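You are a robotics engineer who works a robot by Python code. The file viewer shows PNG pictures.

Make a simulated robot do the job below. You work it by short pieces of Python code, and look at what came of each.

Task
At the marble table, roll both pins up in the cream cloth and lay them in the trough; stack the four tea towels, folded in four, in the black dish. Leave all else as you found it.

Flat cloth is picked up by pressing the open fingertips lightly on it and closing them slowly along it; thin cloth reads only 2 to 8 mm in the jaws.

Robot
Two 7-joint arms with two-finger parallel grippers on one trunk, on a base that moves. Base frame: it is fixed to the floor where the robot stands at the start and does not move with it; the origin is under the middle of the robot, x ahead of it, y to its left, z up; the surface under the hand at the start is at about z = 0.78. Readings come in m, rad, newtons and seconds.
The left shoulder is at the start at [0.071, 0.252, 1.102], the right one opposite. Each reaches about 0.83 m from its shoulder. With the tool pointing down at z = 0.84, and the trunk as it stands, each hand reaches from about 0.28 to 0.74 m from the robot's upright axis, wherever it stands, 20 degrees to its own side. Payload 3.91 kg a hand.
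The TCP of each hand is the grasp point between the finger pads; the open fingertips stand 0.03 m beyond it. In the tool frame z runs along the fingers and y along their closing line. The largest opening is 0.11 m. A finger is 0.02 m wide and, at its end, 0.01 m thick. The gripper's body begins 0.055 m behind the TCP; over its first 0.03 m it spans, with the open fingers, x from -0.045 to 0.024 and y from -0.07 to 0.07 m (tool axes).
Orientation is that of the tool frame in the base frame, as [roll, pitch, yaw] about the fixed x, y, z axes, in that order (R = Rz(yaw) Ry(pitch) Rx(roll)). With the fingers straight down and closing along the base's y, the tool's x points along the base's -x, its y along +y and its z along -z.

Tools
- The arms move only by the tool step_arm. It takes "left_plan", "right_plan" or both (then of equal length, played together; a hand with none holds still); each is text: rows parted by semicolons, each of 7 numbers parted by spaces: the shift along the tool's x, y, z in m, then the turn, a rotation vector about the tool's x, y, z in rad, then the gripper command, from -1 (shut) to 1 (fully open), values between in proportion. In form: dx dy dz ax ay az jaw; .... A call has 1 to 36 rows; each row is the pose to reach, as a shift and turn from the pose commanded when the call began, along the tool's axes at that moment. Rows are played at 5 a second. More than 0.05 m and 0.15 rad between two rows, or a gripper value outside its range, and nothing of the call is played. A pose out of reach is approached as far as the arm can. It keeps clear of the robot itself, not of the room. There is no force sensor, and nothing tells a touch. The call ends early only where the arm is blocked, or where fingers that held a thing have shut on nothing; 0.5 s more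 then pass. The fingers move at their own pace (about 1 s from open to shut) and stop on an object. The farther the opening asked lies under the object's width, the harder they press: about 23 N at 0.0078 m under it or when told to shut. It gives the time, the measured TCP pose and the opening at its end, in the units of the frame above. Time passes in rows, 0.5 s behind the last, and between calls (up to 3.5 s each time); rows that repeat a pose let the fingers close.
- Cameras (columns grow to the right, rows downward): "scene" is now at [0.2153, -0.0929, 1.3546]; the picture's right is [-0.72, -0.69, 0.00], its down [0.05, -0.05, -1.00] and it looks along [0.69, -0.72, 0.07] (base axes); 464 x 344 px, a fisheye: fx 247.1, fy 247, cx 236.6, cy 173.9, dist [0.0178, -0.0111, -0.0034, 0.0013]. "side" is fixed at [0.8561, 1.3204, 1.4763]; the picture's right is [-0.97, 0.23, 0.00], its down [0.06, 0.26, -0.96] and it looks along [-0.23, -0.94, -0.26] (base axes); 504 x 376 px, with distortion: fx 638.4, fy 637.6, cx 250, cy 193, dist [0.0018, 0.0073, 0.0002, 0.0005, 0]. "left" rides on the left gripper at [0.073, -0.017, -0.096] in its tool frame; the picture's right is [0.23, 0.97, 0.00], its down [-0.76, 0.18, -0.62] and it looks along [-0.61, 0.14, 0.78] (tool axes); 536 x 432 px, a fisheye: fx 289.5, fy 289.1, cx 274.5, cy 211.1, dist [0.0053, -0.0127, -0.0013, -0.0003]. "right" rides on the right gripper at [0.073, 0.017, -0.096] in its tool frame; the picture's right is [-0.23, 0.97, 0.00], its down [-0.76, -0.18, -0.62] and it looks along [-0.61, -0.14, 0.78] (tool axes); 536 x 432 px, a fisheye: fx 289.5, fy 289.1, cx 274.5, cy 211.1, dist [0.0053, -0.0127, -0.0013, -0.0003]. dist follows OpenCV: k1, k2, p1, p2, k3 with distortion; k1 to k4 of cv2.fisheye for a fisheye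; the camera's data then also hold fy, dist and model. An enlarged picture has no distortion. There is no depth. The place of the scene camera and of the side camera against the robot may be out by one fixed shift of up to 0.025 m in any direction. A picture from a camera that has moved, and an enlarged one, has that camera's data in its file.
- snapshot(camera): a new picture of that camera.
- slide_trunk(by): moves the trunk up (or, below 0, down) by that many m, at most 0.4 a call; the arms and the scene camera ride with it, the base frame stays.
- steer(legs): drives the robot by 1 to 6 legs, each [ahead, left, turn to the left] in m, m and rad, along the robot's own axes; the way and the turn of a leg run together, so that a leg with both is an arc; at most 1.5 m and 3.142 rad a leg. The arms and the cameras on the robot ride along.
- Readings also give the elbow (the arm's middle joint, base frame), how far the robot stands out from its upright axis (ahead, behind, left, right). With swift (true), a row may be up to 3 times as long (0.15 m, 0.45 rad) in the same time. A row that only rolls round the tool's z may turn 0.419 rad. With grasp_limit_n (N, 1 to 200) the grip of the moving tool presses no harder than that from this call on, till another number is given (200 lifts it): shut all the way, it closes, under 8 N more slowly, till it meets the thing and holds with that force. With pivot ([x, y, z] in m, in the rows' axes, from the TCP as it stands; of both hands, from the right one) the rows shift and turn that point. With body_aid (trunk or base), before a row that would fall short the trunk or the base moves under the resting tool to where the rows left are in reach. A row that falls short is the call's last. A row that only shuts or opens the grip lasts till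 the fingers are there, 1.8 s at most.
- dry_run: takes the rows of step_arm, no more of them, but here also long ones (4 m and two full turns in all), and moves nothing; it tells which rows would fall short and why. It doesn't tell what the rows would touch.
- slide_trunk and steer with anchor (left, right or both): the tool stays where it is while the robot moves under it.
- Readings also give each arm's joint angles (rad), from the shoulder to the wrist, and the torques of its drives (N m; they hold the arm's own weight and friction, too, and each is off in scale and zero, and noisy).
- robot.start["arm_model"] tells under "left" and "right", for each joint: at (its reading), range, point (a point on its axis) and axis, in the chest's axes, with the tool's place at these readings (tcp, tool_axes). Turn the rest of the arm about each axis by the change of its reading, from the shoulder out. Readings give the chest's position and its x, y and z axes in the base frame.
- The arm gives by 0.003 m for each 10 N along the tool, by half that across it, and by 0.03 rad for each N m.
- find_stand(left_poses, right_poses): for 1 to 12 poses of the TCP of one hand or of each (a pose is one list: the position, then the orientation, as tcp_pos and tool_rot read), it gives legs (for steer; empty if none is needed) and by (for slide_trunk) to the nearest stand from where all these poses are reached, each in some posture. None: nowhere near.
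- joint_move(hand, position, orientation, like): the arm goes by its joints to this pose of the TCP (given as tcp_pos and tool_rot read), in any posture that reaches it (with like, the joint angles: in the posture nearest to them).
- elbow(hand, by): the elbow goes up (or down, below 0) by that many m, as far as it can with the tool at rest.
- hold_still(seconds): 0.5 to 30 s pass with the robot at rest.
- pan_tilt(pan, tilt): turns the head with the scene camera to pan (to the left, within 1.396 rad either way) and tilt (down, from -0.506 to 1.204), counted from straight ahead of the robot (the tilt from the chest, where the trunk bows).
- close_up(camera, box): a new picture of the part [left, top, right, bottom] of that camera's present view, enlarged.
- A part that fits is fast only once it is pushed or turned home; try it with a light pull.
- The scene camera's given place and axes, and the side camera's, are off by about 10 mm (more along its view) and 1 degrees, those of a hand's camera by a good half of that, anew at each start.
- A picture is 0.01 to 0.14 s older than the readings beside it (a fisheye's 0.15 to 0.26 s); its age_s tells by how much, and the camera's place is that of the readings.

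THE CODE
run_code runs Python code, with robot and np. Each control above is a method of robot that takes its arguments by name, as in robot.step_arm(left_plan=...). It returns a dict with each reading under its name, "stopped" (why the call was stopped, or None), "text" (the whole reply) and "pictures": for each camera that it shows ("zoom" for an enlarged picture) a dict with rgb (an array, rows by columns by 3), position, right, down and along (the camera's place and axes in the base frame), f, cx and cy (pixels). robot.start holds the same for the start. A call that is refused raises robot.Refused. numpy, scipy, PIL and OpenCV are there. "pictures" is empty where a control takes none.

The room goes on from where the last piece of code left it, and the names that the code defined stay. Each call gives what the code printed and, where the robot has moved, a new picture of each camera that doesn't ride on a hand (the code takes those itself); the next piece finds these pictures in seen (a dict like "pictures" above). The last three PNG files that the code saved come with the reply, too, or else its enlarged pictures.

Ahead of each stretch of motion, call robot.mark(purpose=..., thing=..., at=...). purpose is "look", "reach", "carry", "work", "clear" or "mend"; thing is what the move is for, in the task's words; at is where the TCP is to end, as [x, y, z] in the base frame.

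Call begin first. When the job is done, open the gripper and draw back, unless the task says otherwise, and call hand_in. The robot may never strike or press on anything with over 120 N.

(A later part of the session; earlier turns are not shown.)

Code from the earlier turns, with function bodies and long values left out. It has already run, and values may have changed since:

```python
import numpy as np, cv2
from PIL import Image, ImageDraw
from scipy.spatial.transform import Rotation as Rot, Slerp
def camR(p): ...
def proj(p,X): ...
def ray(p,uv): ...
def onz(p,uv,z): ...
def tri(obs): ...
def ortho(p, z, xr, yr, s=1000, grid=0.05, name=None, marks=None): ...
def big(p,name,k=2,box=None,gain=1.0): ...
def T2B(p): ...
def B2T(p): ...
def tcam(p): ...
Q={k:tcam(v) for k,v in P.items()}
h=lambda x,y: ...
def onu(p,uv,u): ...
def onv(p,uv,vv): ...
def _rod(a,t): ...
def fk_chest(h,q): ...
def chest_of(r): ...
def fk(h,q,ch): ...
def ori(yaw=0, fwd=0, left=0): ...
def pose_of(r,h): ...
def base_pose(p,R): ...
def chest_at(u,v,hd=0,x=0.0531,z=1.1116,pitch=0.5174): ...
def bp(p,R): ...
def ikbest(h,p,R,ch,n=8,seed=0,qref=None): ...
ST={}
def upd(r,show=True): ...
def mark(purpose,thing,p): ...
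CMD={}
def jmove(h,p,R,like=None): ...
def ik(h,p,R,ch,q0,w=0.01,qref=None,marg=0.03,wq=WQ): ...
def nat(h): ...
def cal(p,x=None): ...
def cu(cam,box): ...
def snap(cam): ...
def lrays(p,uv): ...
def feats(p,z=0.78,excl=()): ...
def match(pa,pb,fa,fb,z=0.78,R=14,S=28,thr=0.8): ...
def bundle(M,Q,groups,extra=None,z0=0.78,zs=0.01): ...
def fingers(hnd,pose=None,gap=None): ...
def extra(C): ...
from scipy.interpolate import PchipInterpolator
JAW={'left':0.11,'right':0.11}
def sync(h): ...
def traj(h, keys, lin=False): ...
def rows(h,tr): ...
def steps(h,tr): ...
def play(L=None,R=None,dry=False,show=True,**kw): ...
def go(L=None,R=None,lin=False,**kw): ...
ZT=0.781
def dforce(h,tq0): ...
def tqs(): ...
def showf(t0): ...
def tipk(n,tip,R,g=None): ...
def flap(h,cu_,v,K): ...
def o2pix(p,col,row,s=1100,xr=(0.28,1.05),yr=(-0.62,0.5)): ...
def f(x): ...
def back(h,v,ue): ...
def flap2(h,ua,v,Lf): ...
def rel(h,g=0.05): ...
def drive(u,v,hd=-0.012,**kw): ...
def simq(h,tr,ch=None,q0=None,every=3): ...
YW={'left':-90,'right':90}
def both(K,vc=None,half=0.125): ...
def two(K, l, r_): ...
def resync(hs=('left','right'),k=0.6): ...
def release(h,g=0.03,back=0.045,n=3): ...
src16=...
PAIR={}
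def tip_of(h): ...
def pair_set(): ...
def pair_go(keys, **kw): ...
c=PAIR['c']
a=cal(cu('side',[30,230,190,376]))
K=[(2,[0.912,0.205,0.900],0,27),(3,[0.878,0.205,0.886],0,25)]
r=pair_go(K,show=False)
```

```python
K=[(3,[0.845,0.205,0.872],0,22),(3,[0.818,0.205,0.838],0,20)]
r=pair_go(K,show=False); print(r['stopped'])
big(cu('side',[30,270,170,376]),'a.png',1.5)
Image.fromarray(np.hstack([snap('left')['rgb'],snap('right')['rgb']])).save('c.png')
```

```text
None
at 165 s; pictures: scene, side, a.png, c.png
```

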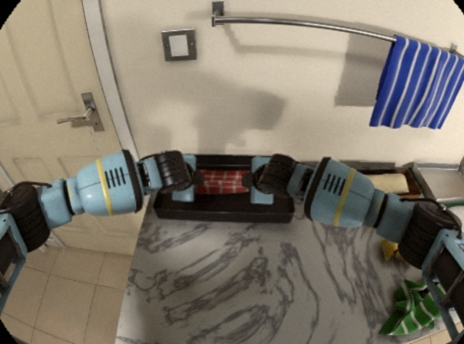

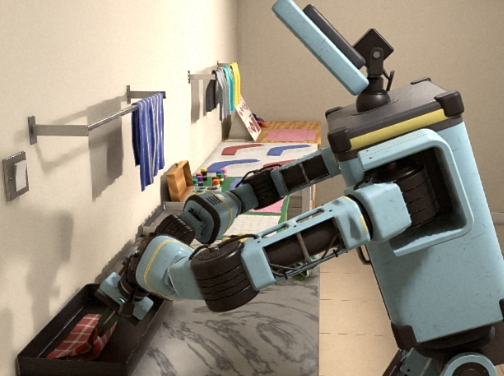

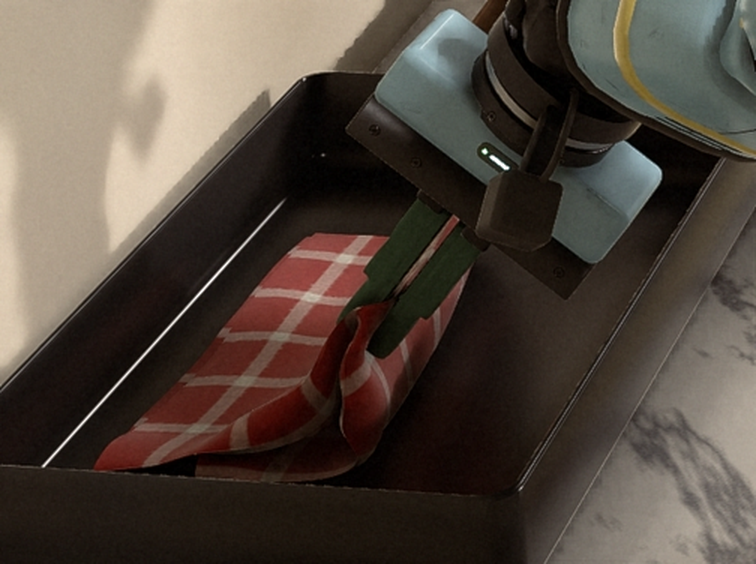

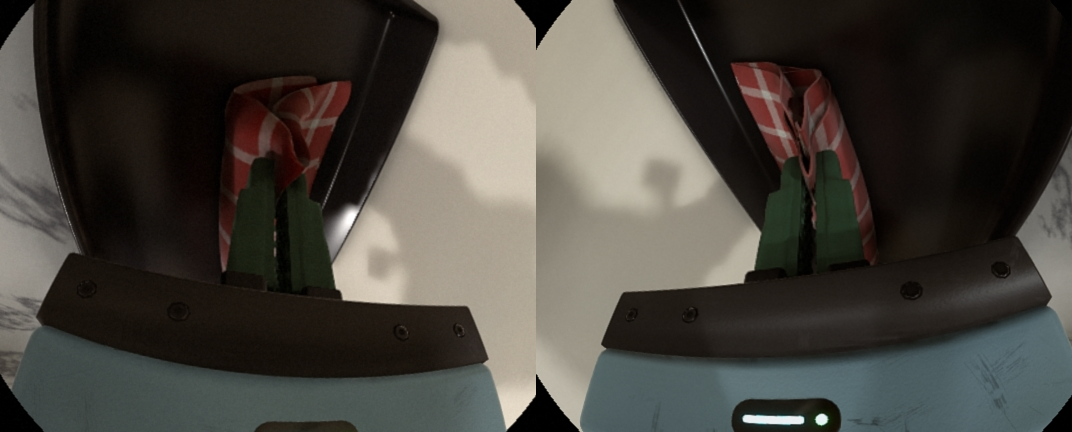

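```python
K=[(4,[0.790,0.205,0.807],0,22)]
r=pair_go(K,show=False); print(r['stopped'])
mark('clear','red tea towel',[0.73,0.28,0.89])
def release(h,g=0.035,back=0.07,n=4):
    p,R=CMD[h]; up=R[:,1] if R[2,1]>0 else -R[:,1]
    return [(1,p+up*0.005,None,0.015),(1,p+up*0.011-R[:,2]*0.006,None,0.028),(n,p+up*0.014-R[:,2]*back,None,g)]
r=go(release('left'),release('right')); resync()
big(cu('side',[30,270,170,376]),'a.png',1.5)
ortho(cal(cu('scene',[140,130,330,240])),ZT+0.012,(0.68,0.98),(0.0,0.42),s=1800,name='b.png')
```

```text
None
t 168.0 stopped: None base [ 0.158  0.186 -0.008] chest [0.183 0.188 1.206] pitch 0.343
  left [0.7395, 0.2885, 0.8975] z [ 0.639 -0.078 -0.765] y [ 0.765 -0.042  0.643] gap 0.0359 q [ 1.55  0.53 -1.56  1.72  0.56 -1.18 -0.24] elb [0.489 0.579 1.091]
  right [0.7354, 0.1028, 0.886] z [ 0.63   0.243 -0.738] y [-0.768  0.052 -0.639] gap 0.0354 q [ 1.4   0.53 -1.41  1.71  0.54 -1.02 -0.28] elb [ 0.463 -0.21   1.055]
   left err mm [ 0.  -0.3  0.5] rot [-0.004  0.    -0.004] tq [19.62 -0.45  5.67  4.1  -0.34  0.03 -0.04]
   right err mm [0.4 0.1 0.8] rot [ 0.003  0.002 -0.006] tq [16.83  0.15  8.38  2.78 -0.46  0.43 -0.05]
at 168 s; pictures: scene, side, a.png, b.png
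```

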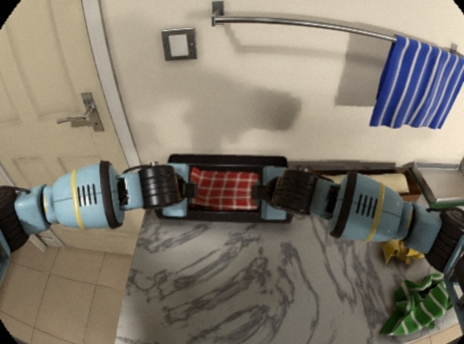

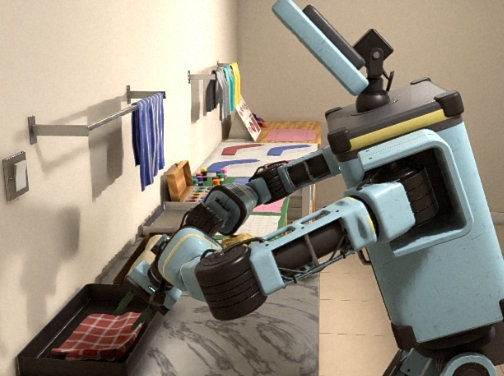

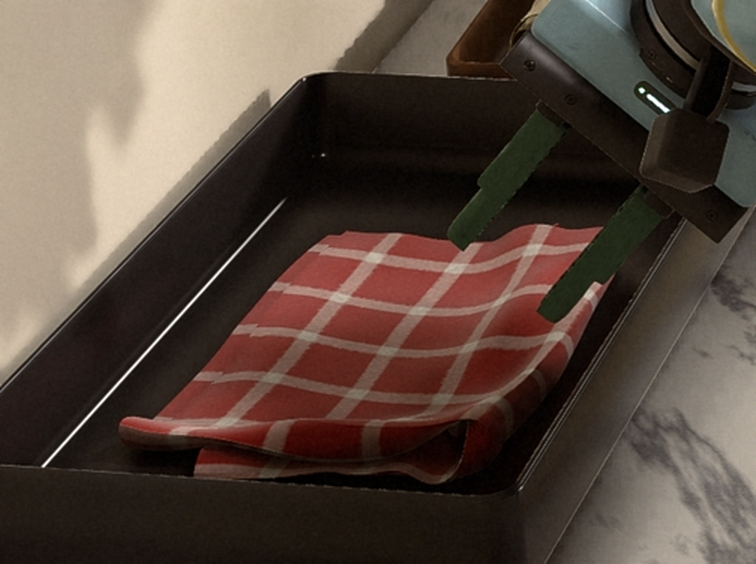

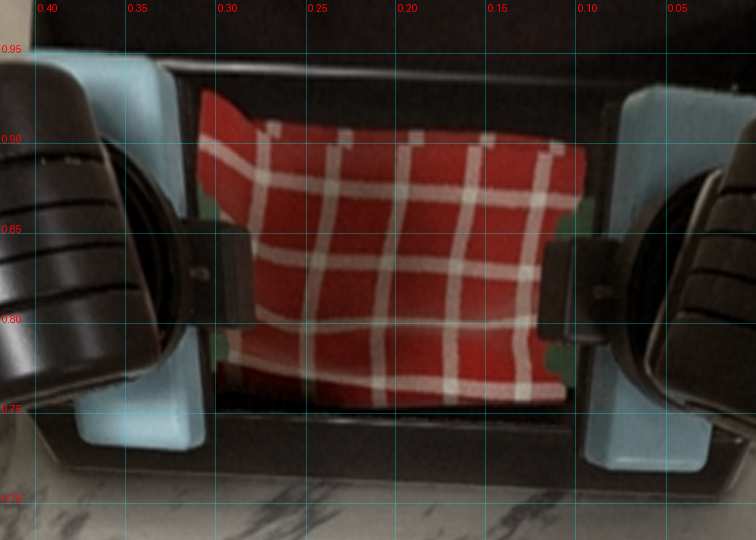

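```python
Q['sc_b']=cu('scene',[355,20,464,145]); Q['sd_b']=cu('side',[115,85,180,200])
Image.fromarray(np.hstack([np.array(big(Q['sc_b'],'x.png',1.5))[:564],np.array(big(Q['sd_b'],'x.png',1.5))])).save('a.png')
import os; os.remove('x.png')
big(Q['sc_b'],'b.png',1.0)
```

```text
at 168 s; pictures: a.png, b.png
```

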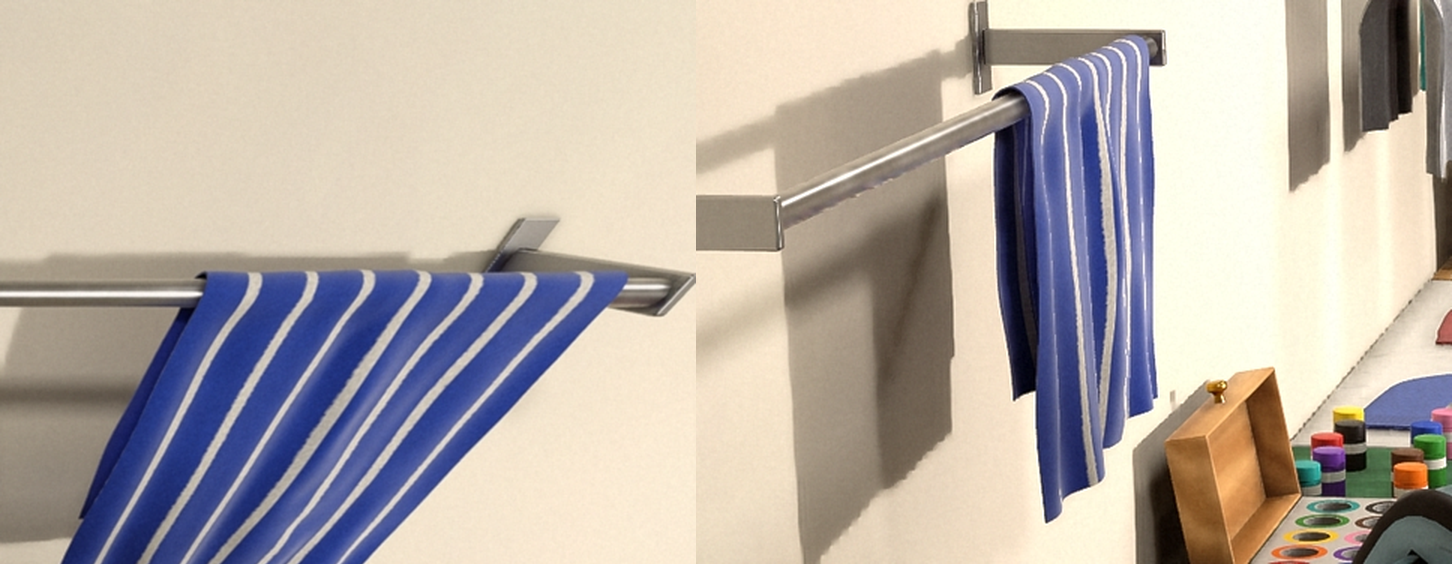

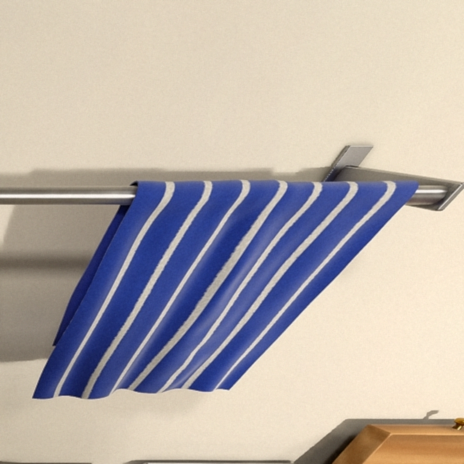

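```python
a=cal(Q['sc_b']); b=cal(Q['sd_b']); s=lambda x,y:((x-696)/1.5,y/1.5)
BL,e1=tri([(a,(32,398)),(b,s(1046,523))]); BR,e2=tri([(a,(230,390)),(b,s(1156,405))])
print(BL,e1,BR,e2,tri([(a,(137,181)),(b,s(1012,86))]),tri([(a,(53,346)),(b,s(1014,401))]))
vb=(BL[1]+BR[1])/2
mark('reach','blue tea towel',[0.76,vb,1.03])
L=[tipk(3,[0.745,0.295,0.93],ori(-90,50),0.045),tipk(7,[0.745,0.31,1.02],ori(-90,90),0.07)]
Rr=[tipk(3,[0.745,0.09,0.92],ori(90,50,8),0.045),tipk(7,[0.745,0.062,1.02],ori(90,90),0.07)]
r=go(L,Rr,show=False); print(r['stopped'])
r=drive(0.16,vb); resync()
L=[tipk(6,[BL[0]-0.055,BL[1]-0.014,BL[2]+0.003],ori(-90,127),0.07)]
Rr=[tipk(6,[BR[0]-0.055,BR[1]+0.014,BR[2]+0.003],ori(90,127),0.07)]
r=go(L,Rr); resync()
Q['lb']=snap('left'); Q['rb']=snap('right')
Image.fromarray(np.hstack([Q['lb']['rgb'],Q['rb']['rgb']])).save('a.png')
big(cu('side',[30,290,170,376]),'b.png',1.5)
```

```text
[ 0.835 -0.185  1.031] [0.0003, 0.0003] [ 0.831 -0.46   1.042] [0.0027, 0.0027] (array([ 0.844, -0.19 ,  1.281]), [0.0, 0.0]) (array([ 0.852, -0.191,  1.101]), [0.0002, 0.0002])
None
t 179.2 stopped: stopped in leg 1: the robot was blocked (the scanner: something stands in the base's way); the commanded pose is now the measured one base [ 0.155 -0.236 -0.008] chest [ 0.184 -0.235  1.207] pitch 0.341
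  left [0.7162, -0.1148, 1.0201] z [ 1.    -0.003 -0.003] y [0.003 0.002 1.   ] gap 0.0699 q [ 1.52  0.62 -1.71  2.03 -0.46 -1.48  0.18] elb [0.474 0.182 1.087]
  right [0.7158, -0.3625, 1.0191] z [ 1.    -0.007 -0.003] y [-0.003  0.003 -1.   ] gap 0.0702 q [ 1.38  0.62 -1.54  2.02 -0.52 -1.4   0.07] elb [ 0.447 -0.658  1.055]
t 180.9 stopped: None base [ 0.155 -0.236 -0.008] chest [ 0.184 -0.235  1.207] pitch 0.339
  left [0.7559, -0.2001, 1.0156] z [0.797 0.004 0.603] y [-0.603  0.003  0.797] gap 0.0699 q [ 1.43  0.2  -1.82  1.31 -1.11 -1.61  0.52] elb [0.497 0.053 1.04 ]
  right [0.7513, -0.4462, 1.0261] z [ 0.796 -0.001  0.605] y [ 0.605 -0.001 -0.796] gap 0.0702 q [ 1.32  0.66 -1.62  1.57 -1.31 -1.42  0.65] elb [ 0.432 -0.669  1.042]
   left err mm [ 0.  -0.7 -0.5] rot [-0.005 -0.002  0.002] tq [20.25 -1.63  4.69  4.24 -0.4  -0.36 -0.08]
   right err mm [-0.6 -0.5 -0.4] rot [-0.    -0.004 -0.002] tq [15.19  2.59  7.46  2.52 -0.71 -0.55  0.  ]
at 181 s; pictures: scene, side, a.png, b.png
```

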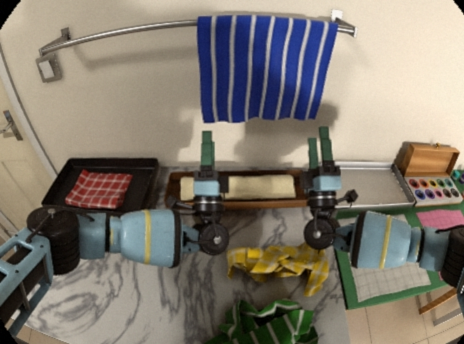

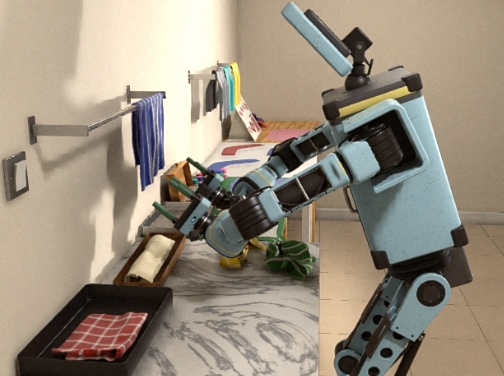

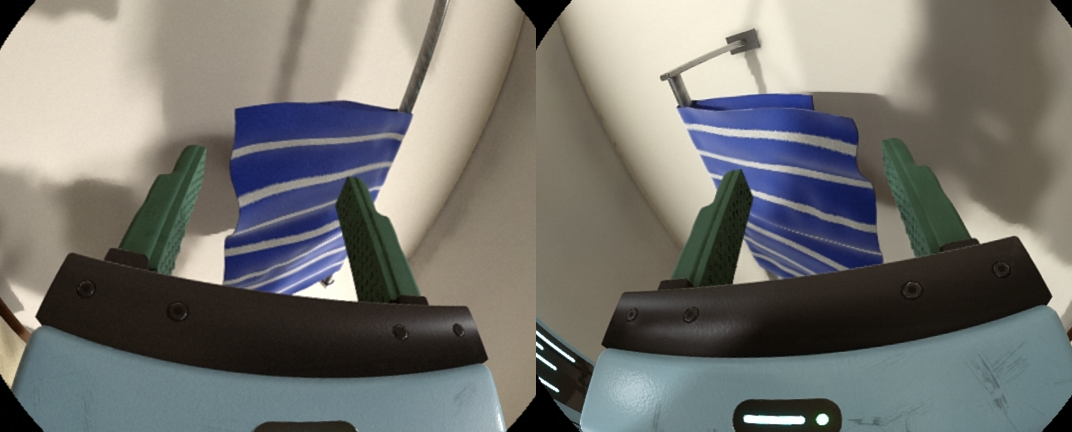

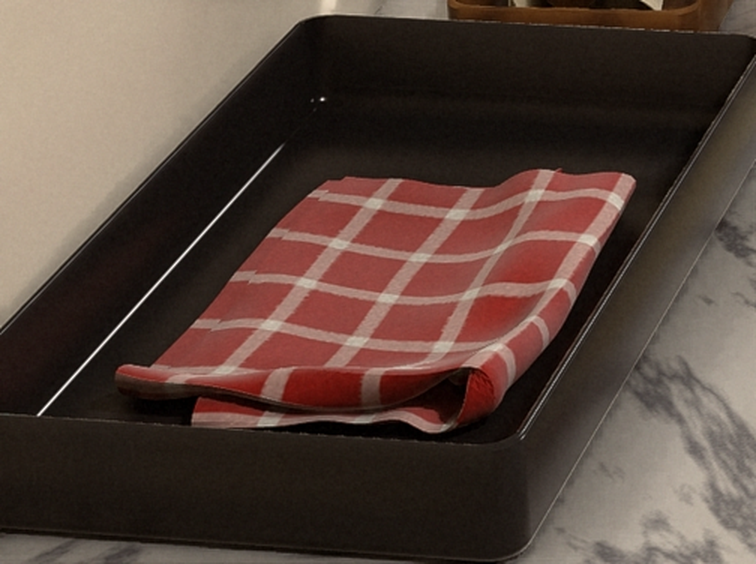

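```python
BL2,e1=tri([(a,(32,398)),(b,s(1046,523)),(cal(Q['lb']),(235,108))]); BR2,e2=tri([(a,(230,390)),(b,s(1156,405)),(cal(Q['rb']),(854-536,119))])
print(BL2,e1,BR2,e2, onu(cal(Q['lb']),(235,108),BL2[0]),onu(cal(Q['rb']),(854-536,119),BR2[0]))
def grabcorner(c,s,yaw,fw=127):
    return [tipk(2,c+[-0.016,s*0.014,0.002],ori(yaw,fw),0.07),tipk(2,c+[0.010,s*0.014,0.026],ori(yaw,fw),0.066),(4,None,None,0.014),(1,None,None,0.0),(1,)]
if max(e1+e2)<0.008:
    mark('reach','blue tea towel',BL2)
    r=go(grabcorner(BL2,-1,-90),grabcorner(BR2,1,90))
    Image.fromarray(np.hstack([cu('left',[190,60,390,260])['rgb'],cu('right',[160,60,360,260])['rgb']])).resize((800,400)).save('b.png')
```

```text
[ 0.831 -0.182  1.035] [0.001, 0.0037, 0.0037] [ 0.826 -0.452  1.046] [0.0021, 0.0049, 0.003] [ 0.831 -0.184  1.039] [ 0.826 -0.452  1.049]
t 184.9 stopped: None base [ 0.155 -0.236 -0.008] chest [ 0.184 -0.235  1.207] pitch 0.340
  left [0.8172, -0.1956, 1.0427] z [ 0.803 -0.008  0.596] y [-0.596  0.001  0.803] gap 0.0018 q [ 1.48  0.16 -1.76  1.13 -1.07 -1.45  0.62] elb [0.507 0.039 1.058]
  right [0.8131, -0.4379, 1.0534] z [ 0.802 -0.005  0.598] y [ 0.598  0.001 -0.802] gap 0.0021 q [ 1.39  0.56 -1.56  1.38 -1.26 -1.29  0.71] elb [ 0.458 -0.64   1.053]
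   left err mm [0.2 0.6 0.2] rot [ 0.004  0.007 -0.007] tq [22.03 -1.85  4.53  3.17 -0.45 -0.47 -0.03]
   right err mm [ 0.8  0.  -0.2] rot [ 0.004  0.005 -0.004] tq [17.53  1.76  7.8   2.12 -0.61 -0.53 -0.02]
at 185 s; pictures: scene, side, b.png
```

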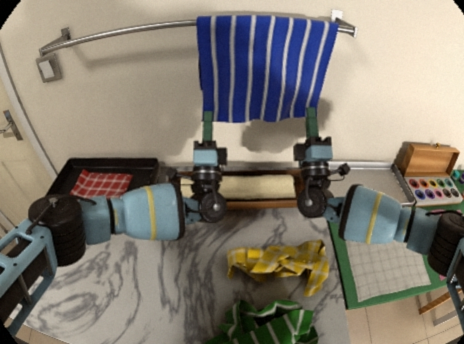

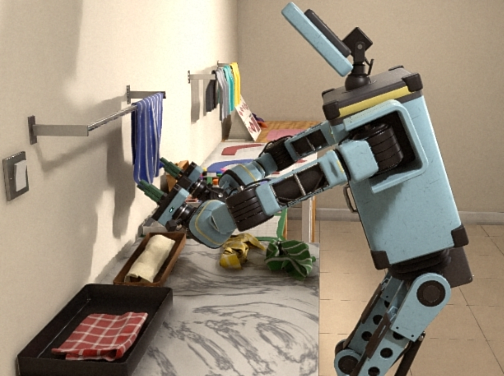

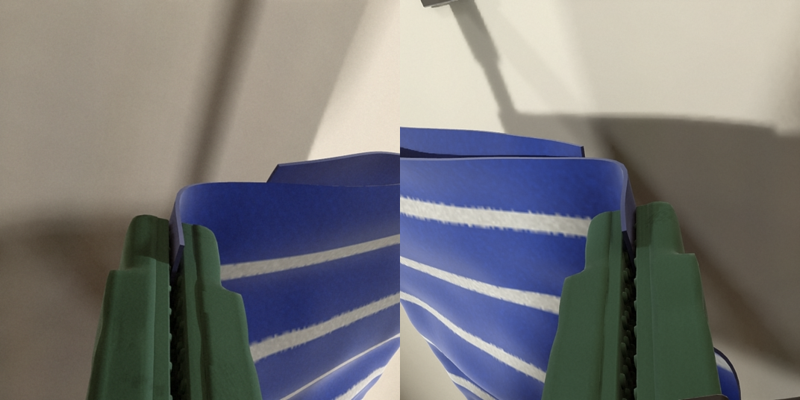

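```python
resync(k=0.5)
def both2(K,half):
    return [[tipk(n,[u,vc+s*half,z],ori(YW[hh],fw)) for n,u,vc,z,fw in K] for hh,s in (('left',1),('right',-1))]
L,Rr=both2([(3,0.78,-0.312,1.10,116),(4,0.705,-0.285,1.19,98),(4,0.675,-0.255,1.29,78)],0.128)
mark('carry','blue tea towel',[0.48,0.11,1.295])
r=go(L,Rr,show=False); print(r['stopped'],ST['leftgap'],ST['rightgap'])
if not r['stopped']:
    old={hh:CMD[hh] for hh in CMD}
    r=upd(robot.steer(legs=[[-0.165,0.0,0.0],[-0.003,0.37,0.0]])); resync(k=0.5)
```

```text
None 0.0018 0.0021
t 192.9 stopped: None base [-0.005  0.135 -0.013] chest [0.02  0.134 1.206] pitch 0.342
  left [0.4799, 0.2403, 1.2964] z [ 0.979  0.004 -0.206] y [ 0.206 -0.002  0.979] gap 0.0018 q [ 1.91  0.5  -1.06  2.28  0.44 -1.92 -0.34] elb [0.348 0.518 1.212]
  right [0.4805, -0.0149, 1.2963] z [ 0.978  0.002 -0.209] y [-0.209  0.002 -0.978] gap 0.0021 q [ 1.95  0.65 -1.09  2.32  0.52 -1.79 -0.31] elb [ 0.314 -0.302  1.223]
at 193 s; pictures: scene, side
```

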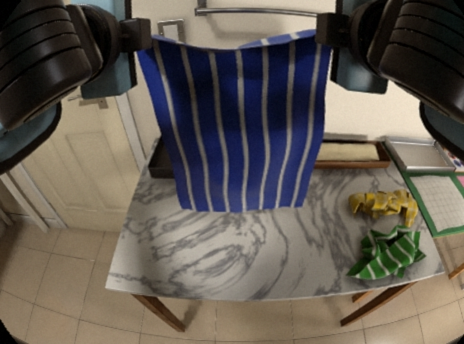

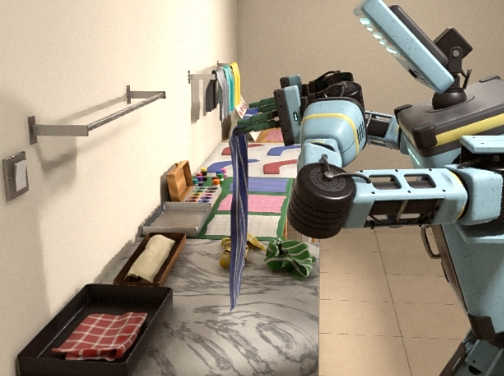

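```python
print(onv(cal(seen_side:=dict(tcam(seen['side']),cam='side')),(232,311),0.255))
VC=0.115
L,Rr=both([(8,0.452,1.218,52),(2,0.464,1.19,48),(5,0.573,1.09,38),(5,0.678,0.995,30)],half=0.132)
mark('work','blue tea towel',[0.663,0.115,1.02])
r=go(L,Rr); resync()
ortho(cal(cu('scene',[140,120,340,290])),ZT,(0.40,0.75),(-0.1,0.33),s=1500,name='b.png')
```

```text
[0.531 0.255 0.886]
t 197.8 stopped: None base [-0.005  0.135 -0.013] chest [0.019 0.135 1.206] pitch 0.342
  left [0.6623, 0.2477, 1.0217] z [ 0.503  0.004 -0.865] y [0.865 0.    0.503] gap 0.0018 q [ 1.83  0.38 -1.48  1.31  1.04 -1.31 -0.58] elb [0.362 0.477 1.175]
  right [0.6627, -0.0159, 1.0212] z [ 0.502 -0.002 -0.865] y [-0.865 -0.001 -0.502] gap 0.0021 q [ 1.81  0.43 -1.44  1.32  1.04 -1.3  -0.65] elb [ 0.348 -0.232  1.17 ]
   left err mm [-0.7  0.7  0.7] rot [ 0.003 -0.003  0.002] tq [23.27  0.3   5.46  2.46 -0.28  0.03  0.07]
   right err mm [-0.3  1.1  0.2] rot [-0.002 -0.002  0.   ] tq [20.07  0.72  8.28  0.93 -0.45  0.26  0.03]
at 198 s; pictures: scene, side, b.png
```

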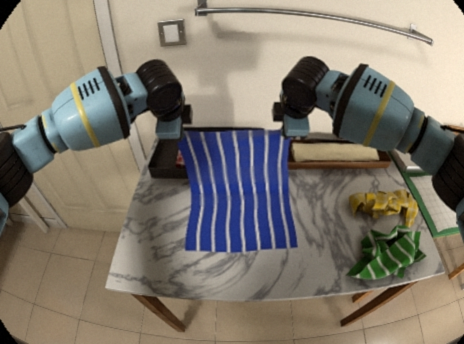

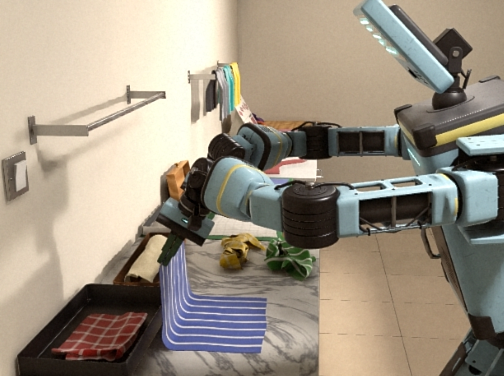

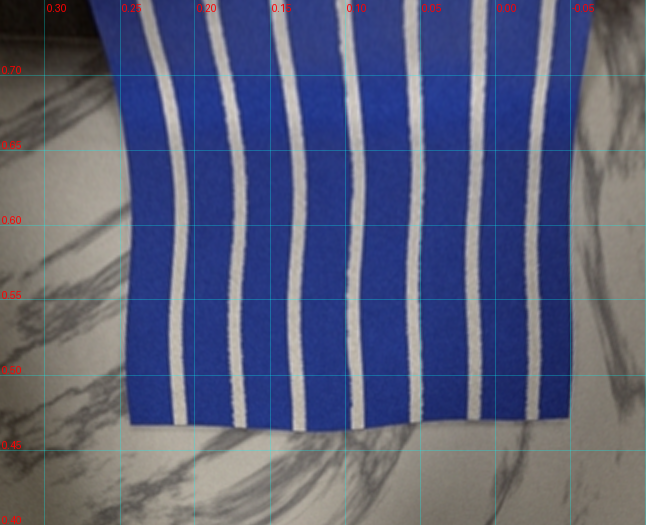

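```python
l=(0.492,0.230); r_=(0.497,-0.033)
L,Rr=two([(4,0.135,0.945,36),(5,0.055,0.865,44),(4,0.006,0.808,46),(2,0.0,0.794,46)],l,r_)
for X in (L,Rr): X[0]=(X[0][0],X[0][1]+[0,0.005,0],X[0][2],None)
mark('work','blue tea towel',L[-1][1])
r=go(L,Rr); 
ortho(cal(cu('scene',[140,150,340,290])),ZT+0.003,(0.40,0.75),(-0.1,0.33),s=1500,name='b.png')
Image.fromarray(np.hstack([cu('left',[150,50,400,300])['rgb'],cu('right',[150,50,400,300])['rgb']])).resize((900,450)).save('c.png')
```

```text
t 201.9 stopped: None base [-0.005  0.135 -0.013] chest [0.02  0.135 1.206] pitch 0.342
  left [0.4714, 0.2299, 0.8147] z [ 0.717 -0.    -0.697] y [0.697 0.003 0.717] gap 0.0018 q [ 1.39  0.52 -1.79  1.92  0.14 -1.37  0.18] elb [0.303 0.522 1.042]
  right [0.4761, -0.0332, 0.8147] z [ 0.719 -0.003 -0.695] y [-0.695 -0.002 -0.719] gap 0.0021 q [ 1.32  0.71 -1.69  1.97  0.1  -1.25  0.05] elb [ 0.256 -0.314  1.044]
   left err mm [ 1.  -0.1 -0.1] rot [-0.002  0.003  0.002] tq [15.79  0.63  4.63  5.88 -0.36 -0.15 -0.07]
   right err mm [ 0.7 -0.2 -0.1] rot [-0.004  0.    -0.001] tq [12.94  1.68  7.09  3.37 -0.61  0.   -0.02]
at 202 s; pictures: scene, side, b.png, c.png
```

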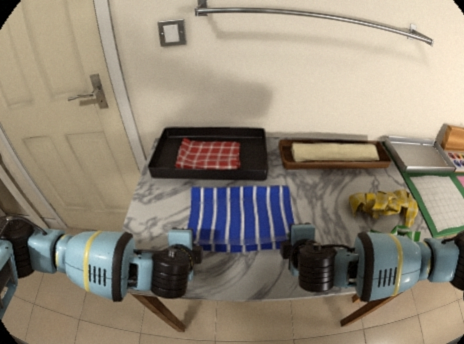

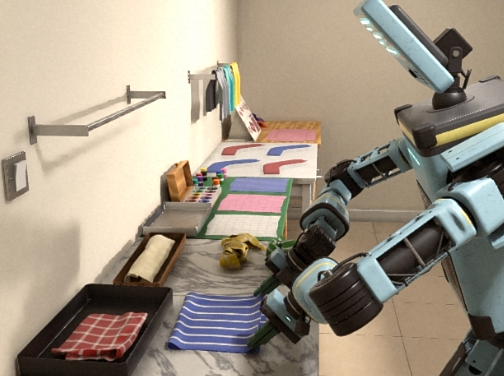

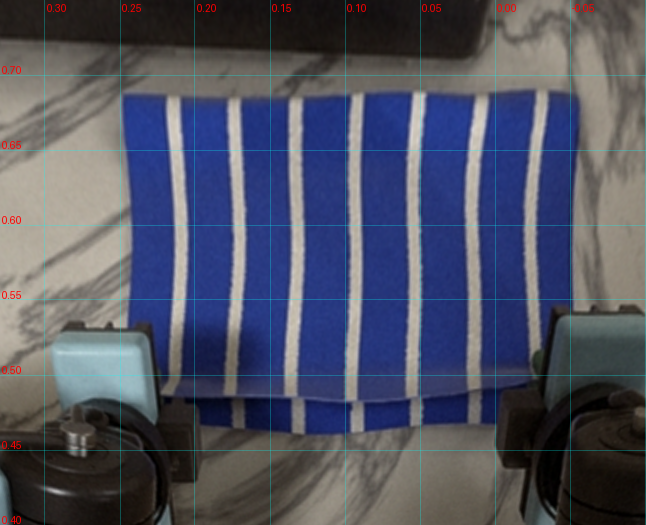

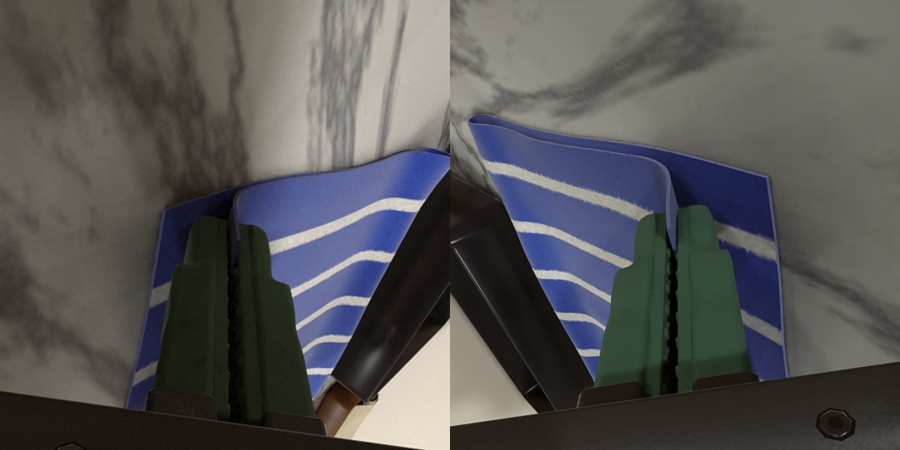

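```python
def release(h,g=0.035,back=0.05,n=3):
    p,R=CMD[h]; up=R[:,1] if R[2,1]>0 else -R[:,1]
    return [(1,p+up*0.005,None,0.014),(1,p+up*0.011-R[:,2]*0.006,None,0.026),(n,p+up*0.014-R[:,2]*back,None,g)]
mark('clear','blue tea towel',[0.445,0.23,0.86])
r=go(release('left'),release('right'),show=False)
ortho(cal(cu('scene',[140,150,340,290])),ZT+0.003,(0.40,0.75),(-0.1,0.33),s=1500,name='b.png')
mark('reach','blue tea towel',[0.654,0.096,0.85])
r=drive(0.15,0.175); resync()
RL=ori(-180,-4); RR=ori(0,14)
L=[tipk(5,[0.64,0.22,0.86],ori(-118,28),0.05),tipk(10,[0.648,0.096,0.815],RL,0.075)]
Rr=[tipk(5,[0.56,0.02,0.86],ori(62,34),0.05),tipk(10,[0.497,0.097,0.815],RR,0.075)]
r=go(L,Rr); resync()
ia=ortho(cal(snap('left')),ZT+0.003,(0.42,0.74),(-0.07,0.27),s=1600,grid=0.02,marks=fingers('left'))
ib=ortho(cal(snap('right')),ZT+0.003,(0.42,0.74),(-0.07,0.27),s=1600,grid=0.02,marks=fingers('right'))
Image.fromarray(np.hstack([np.array(ia),np.array(ib)])).save('a.png')
```

```text
t 205.0 stopped: None base [ 0.149  0.174 -0.008] chest [0.175 0.174 1.206] pitch 0.343
  left [0.6003, 0.2694, 0.8588] z [ 0.719 -0.003 -0.695] y [0.695 0.003 0.719] gap 0.0346 q [ 1.43  0.55 -1.76  2.09  0.18 -1.51  0.16] elb [0.46  0.571 1.055]
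  right [0.6045, 0.0055, 0.8591] z [ 0.718 -0.002 -0.696] y [-0.696 -0.002 -0.718] gap 0.0354 q [ 1.37  0.76 -1.68  2.15  0.15 -1.37  0.04] elb [ 0.408 -0.289  1.061]
t 208.6 stopped: None base [ 0.149  0.174 -0.008] chest [0.174 0.174 1.207] pitch 0.341
  left [0.6494, 0.0955, 0.8452] z [-0.07  -0.002 -0.998] y [-0.003 -1.     0.003] gap 0.0757 q [ 1.63 -0.11 -1.68  0.97  1.44 -1.38 -2.03] elb [0.509 0.354 1.106]
  right [0.4902, 0.0978, 0.8451] z [ 0.239 -0.003 -0.971] y [ 0.005  1.    -0.002] gap 0.0754 q [ 0.95  0.42 -1.2   2.17  0.52 -1.86  1.34] elb [ 0.378 -0.192  0.948]
   left err mm [-0.6 -0.5  0.3] rot [-0.003  0.    -0.003] tq [21.6  -2.67  4.28  3.2   0.11 -0.07  0.06]
   right err mm [0.5 0.8 1. ] rot [-0.002  0.003 -0.005] tq [11.13 -0.16  5.17  5.17 -0.23  0.14 -0.05]
at 209 s; pictures: scene, side, b.png, a.png
```

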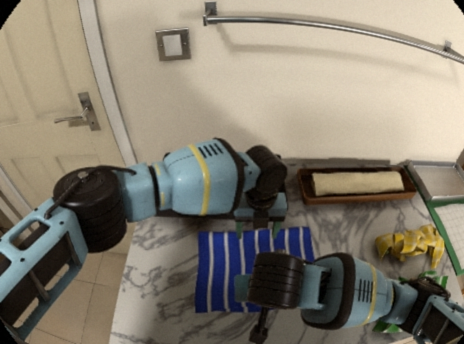

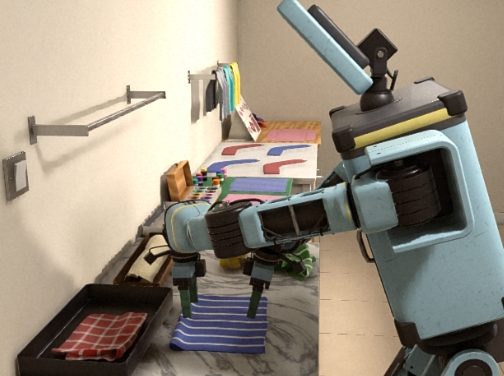

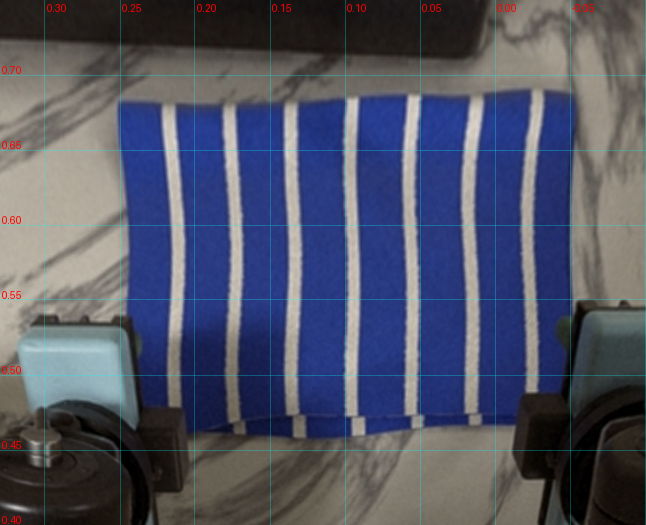

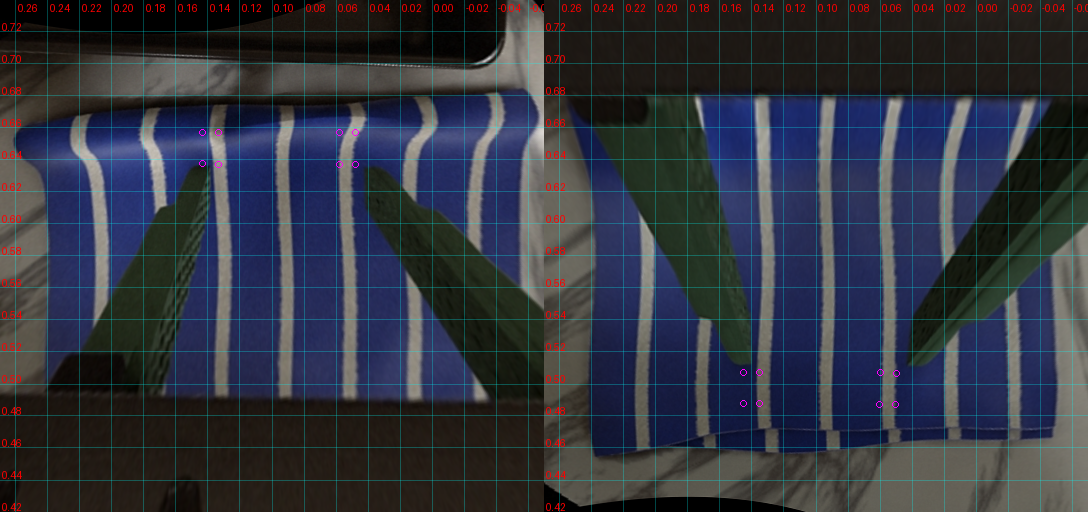

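```python
t0=tqs()
mark('work','blue tea towel',[0.66,0.093,0.813])
L=[(2,[0.660,0.093,0.822],RL,0.075),(2,[0.660,0.093,0.813])]
Rr=[(2,[0.490,0.094,0.819],RR,0.075),(2,[0.490,0.094,0.8095])]
r=go(L,Rr,show=False); print(ST['left'][0],ST['right'][0]); showf(t0)
L=[(6,None,None,0.045),(6,[0.660,0.093,0.8145],None,0.015),(1,None,None,0.0),(1,)]
Rr=[(6,None,None,0.045),(6,[0.490,0.094,0.811],None,0.015),(1,None,None,0.0),(1,)]
r=go(L,Rr,lin=True)
Image.fromarray(np.hstack([cu('left',[170,60,390,280])['rgb'],cu('right',[160,60,380,280])['rgb']])).resize((900,450)).save('c.png')
big(cu('side',[160,270,290,365]),'a.png',1.4)
```

```text
[0.66  0.093 0.816] [0.49  0.094 0.813]
force {'left': array([-2. ,  3.7, 10.4]), 'right': array([ 0.6, -2.6, 11.3])}
t 220.2 stopped: None base [ 0.149  0.174 -0.008] chest [0.174 0.174 1.207] pitch 0.341
  left [0.6597, 0.0928, 0.8167] z [-0.07  -0.    -0.998] y [-0.003 -1.     0.   ] gap 0.0044 q [ 1.57 -0.18 -1.67  0.8   1.42 -1.35 -2.12] elb [0.498 0.332 1.09 ]
  right [0.4904, 0.0935, 0.8137] z [ 0.25  -0.002 -0.968] y [ 0.002  1.    -0.002] gap 0.0078 q [ 0.92  0.45 -1.24  2.12  0.46 -1.77  1.33] elb [ 0.366 -0.201  0.944]
   left err mm [-0.3 -0.2  2.2] rot [-0.     0.    -0.003] tq [19.28 -3.32  3.    2.45  0.04  0.02  0.  ]
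   right err mm [ 0.4 -0.5  2.7] rot [-0.002 -0.009 -0.002] tq [ 7.26 -0.05  2.87  3.73  0.59  0.16  0.  ]
at 220 s; pictures: scene, side, c.png, a.png
```

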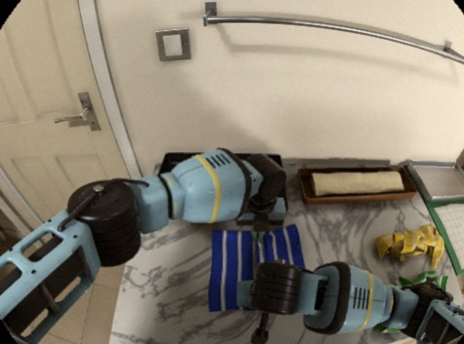

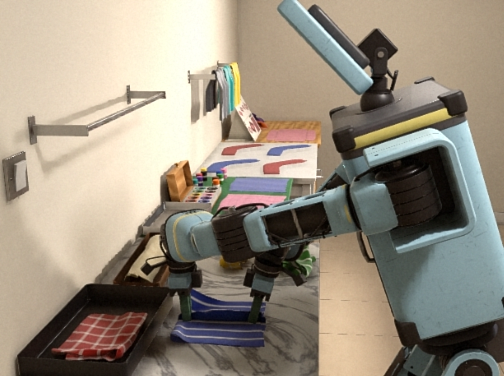

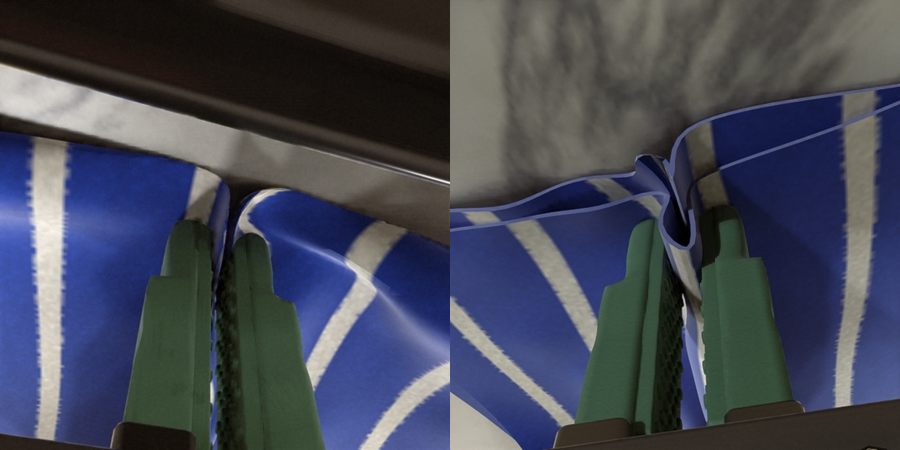

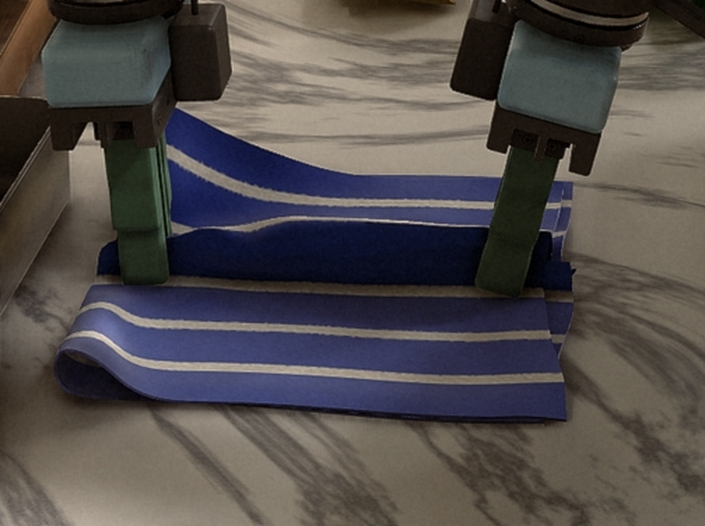

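```python
pair_set(); c=PAIR['c']; print(c, tip_of('left')-tip_of('right'))
K=[(6,c+[0,0.005,0.11],5,0),(6,c+[0.02,0.05,0.185],45,3),(7,[0.68,0.19,0.985],88,20),(5,[0.83,0.205,0.975],88,38),(3,[0.905,0.205,0.945],88,46)]
pair_go(K,dry=True)
mark('carry','blue tea towel',[0.885,0.205,0.96])
r=pair_go(K)
a=cu('side',[25,260,145,376]); big(a,'a.png',1.5)
big(cu('scene',[140,120,330,240]),'b.png',1.5)
```

```text
[0.578 0.093 0.783] [ 0.161 -0.001  0.003]
27 rows {'left': (np.float64(0.032), 0.148), 'right': (np.float64(0.033), 0.148)}
every row is in reach
t 226.2 stopped: None base [ 0.149  0.174 -0.008] chest [0.174 0.174 1.206] pitch 0.342
  left [0.8846, 0.2872, 0.9691] z [ 0.716 -0.068 -0.695] y [ 0.694 -0.042  0.719] gap 0.0042 q [ 1.76  0.33 -1.61  1.12  0.82 -0.88 -0.55] elb [0.518 0.5   1.148]
  right [0.8819, 0.1173, 0.9617] z [ 0.704  0.246 -0.667] y [-0.694  0.034 -0.72 ] gap 0.0055 q [ 1.62  0.21 -1.38  1.01  0.81 -0.79 -0.67] elb [ 0.509 -0.123  1.11 ]
   left err mm [-0.2 -0.2 -0. ] rot [ 0.006 -0.001 -0.004] tq [24.85 -0.2   5.18  1.38 -0.4   0.09  0.06]
   right err mm [-0.6 -0.2 -0. ] rot [ 0.003 -0.001  0.004] tq [20.97  0.21  7.33  2.17 -0.49  0.55  0.02]
at 227 s; pictures: scene, side, a.png, b.png
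```

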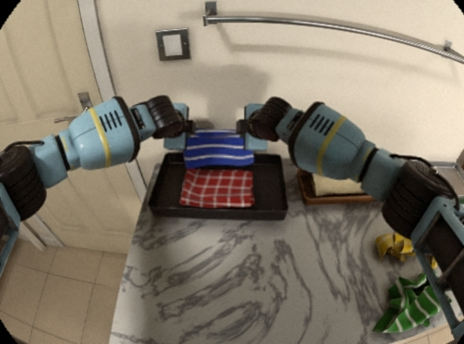

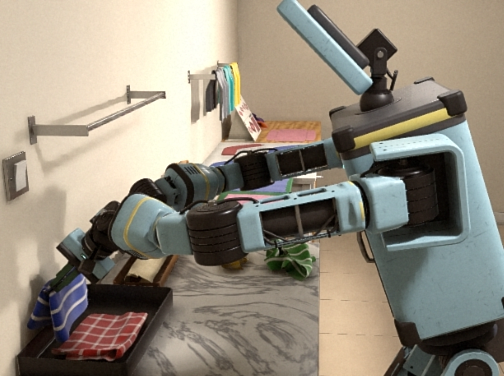

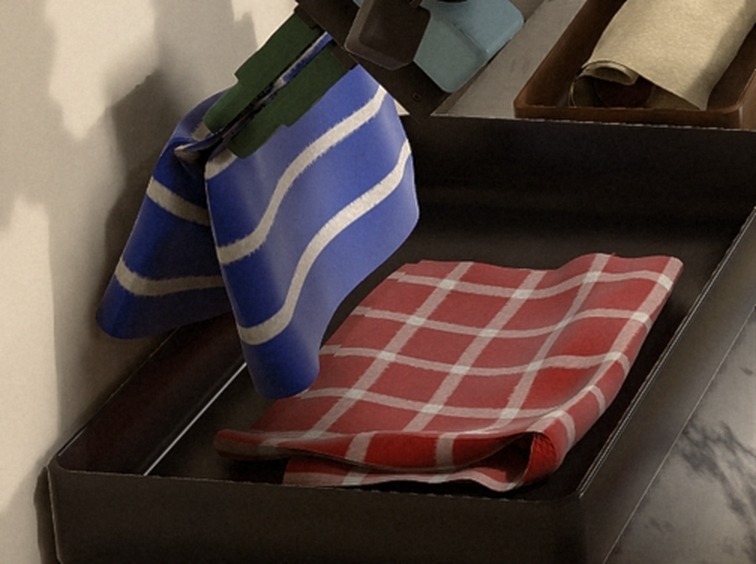

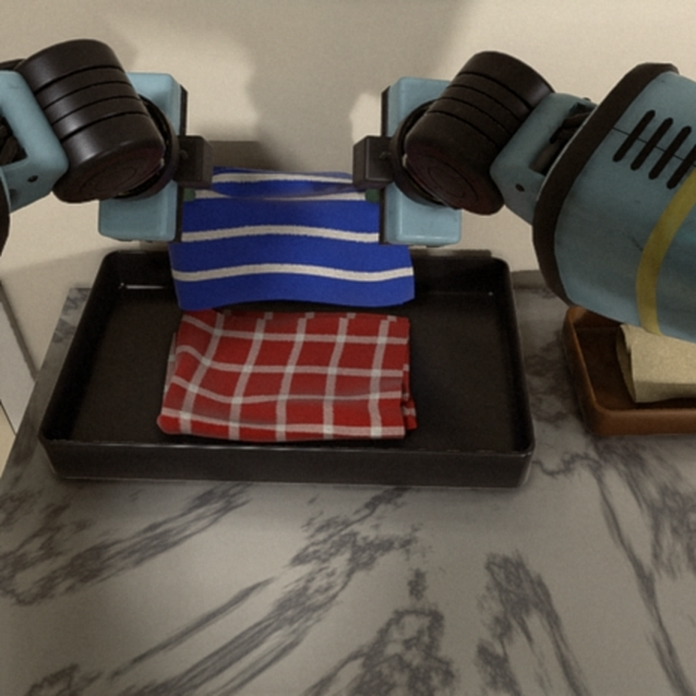

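```python
K=[(2,[0.912,0.207,0.914],88,45),(3,[0.878,0.207,0.899],88,43),(3,[0.842,0.207,0.878],88,41)]
r=pair_go(K,show=False); print(r['stopped'])
a=cu('side',[25,270,155,376]); big(a,'a.png',1.5)
Image.fromarray(np.hstack([snap('left')['rgb'],snap('right')['rgb']])).save('c.png')
```

```text
None
at 231 s; pictures: scene, side, a.png, c.png
```

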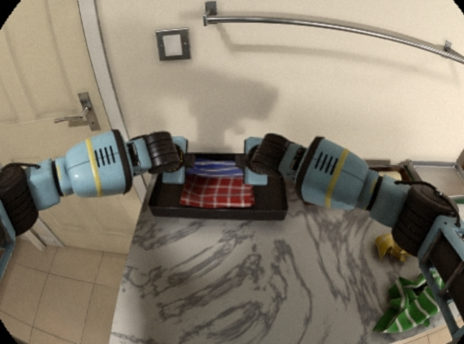

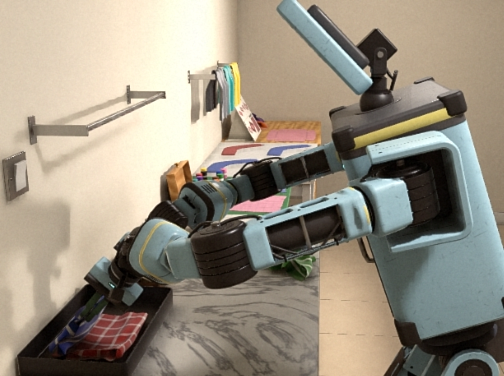

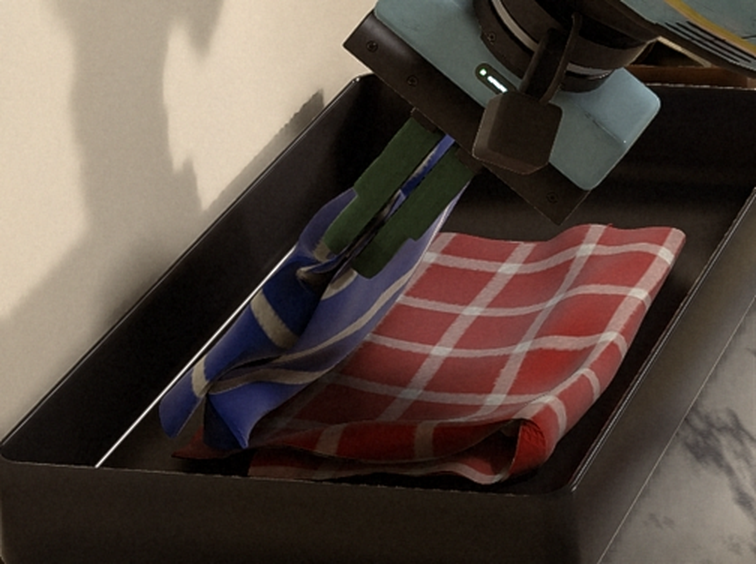

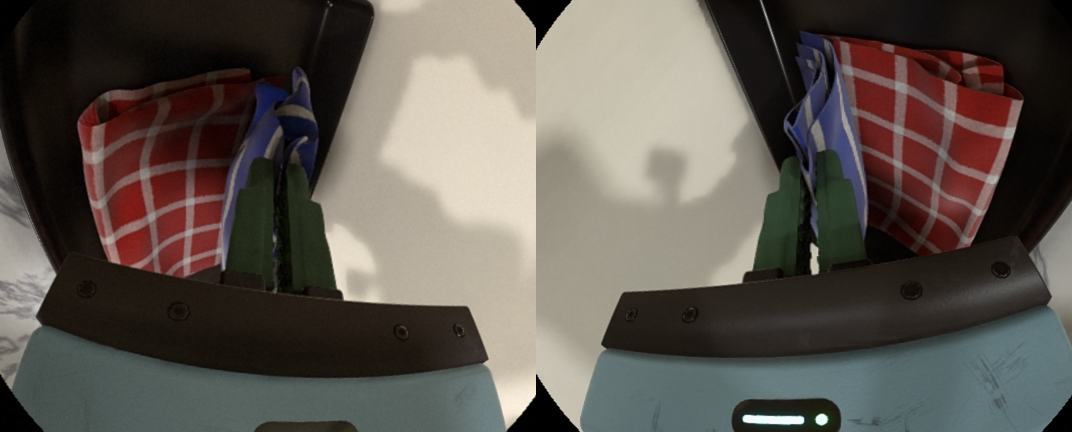

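```python
K=[(3,[0.812,0.207,0.866],88,40),(3,[0.792,0.207,0.836],88,40)]
r=pair_go(K,show=False); print(r['stopped'])
a=cu('side',[25,280,155,376]); big(a,'a.png',1.5)
Image.fromarray(np.hstack([cu('left',[170,30,400,260])['rgb'],cu('right',[150,30,380,260])['rgb']])).resize((900,450)).save('c.png')
```

```text
None
at 233 s; pictures: scene, side, a.png, c.png
```

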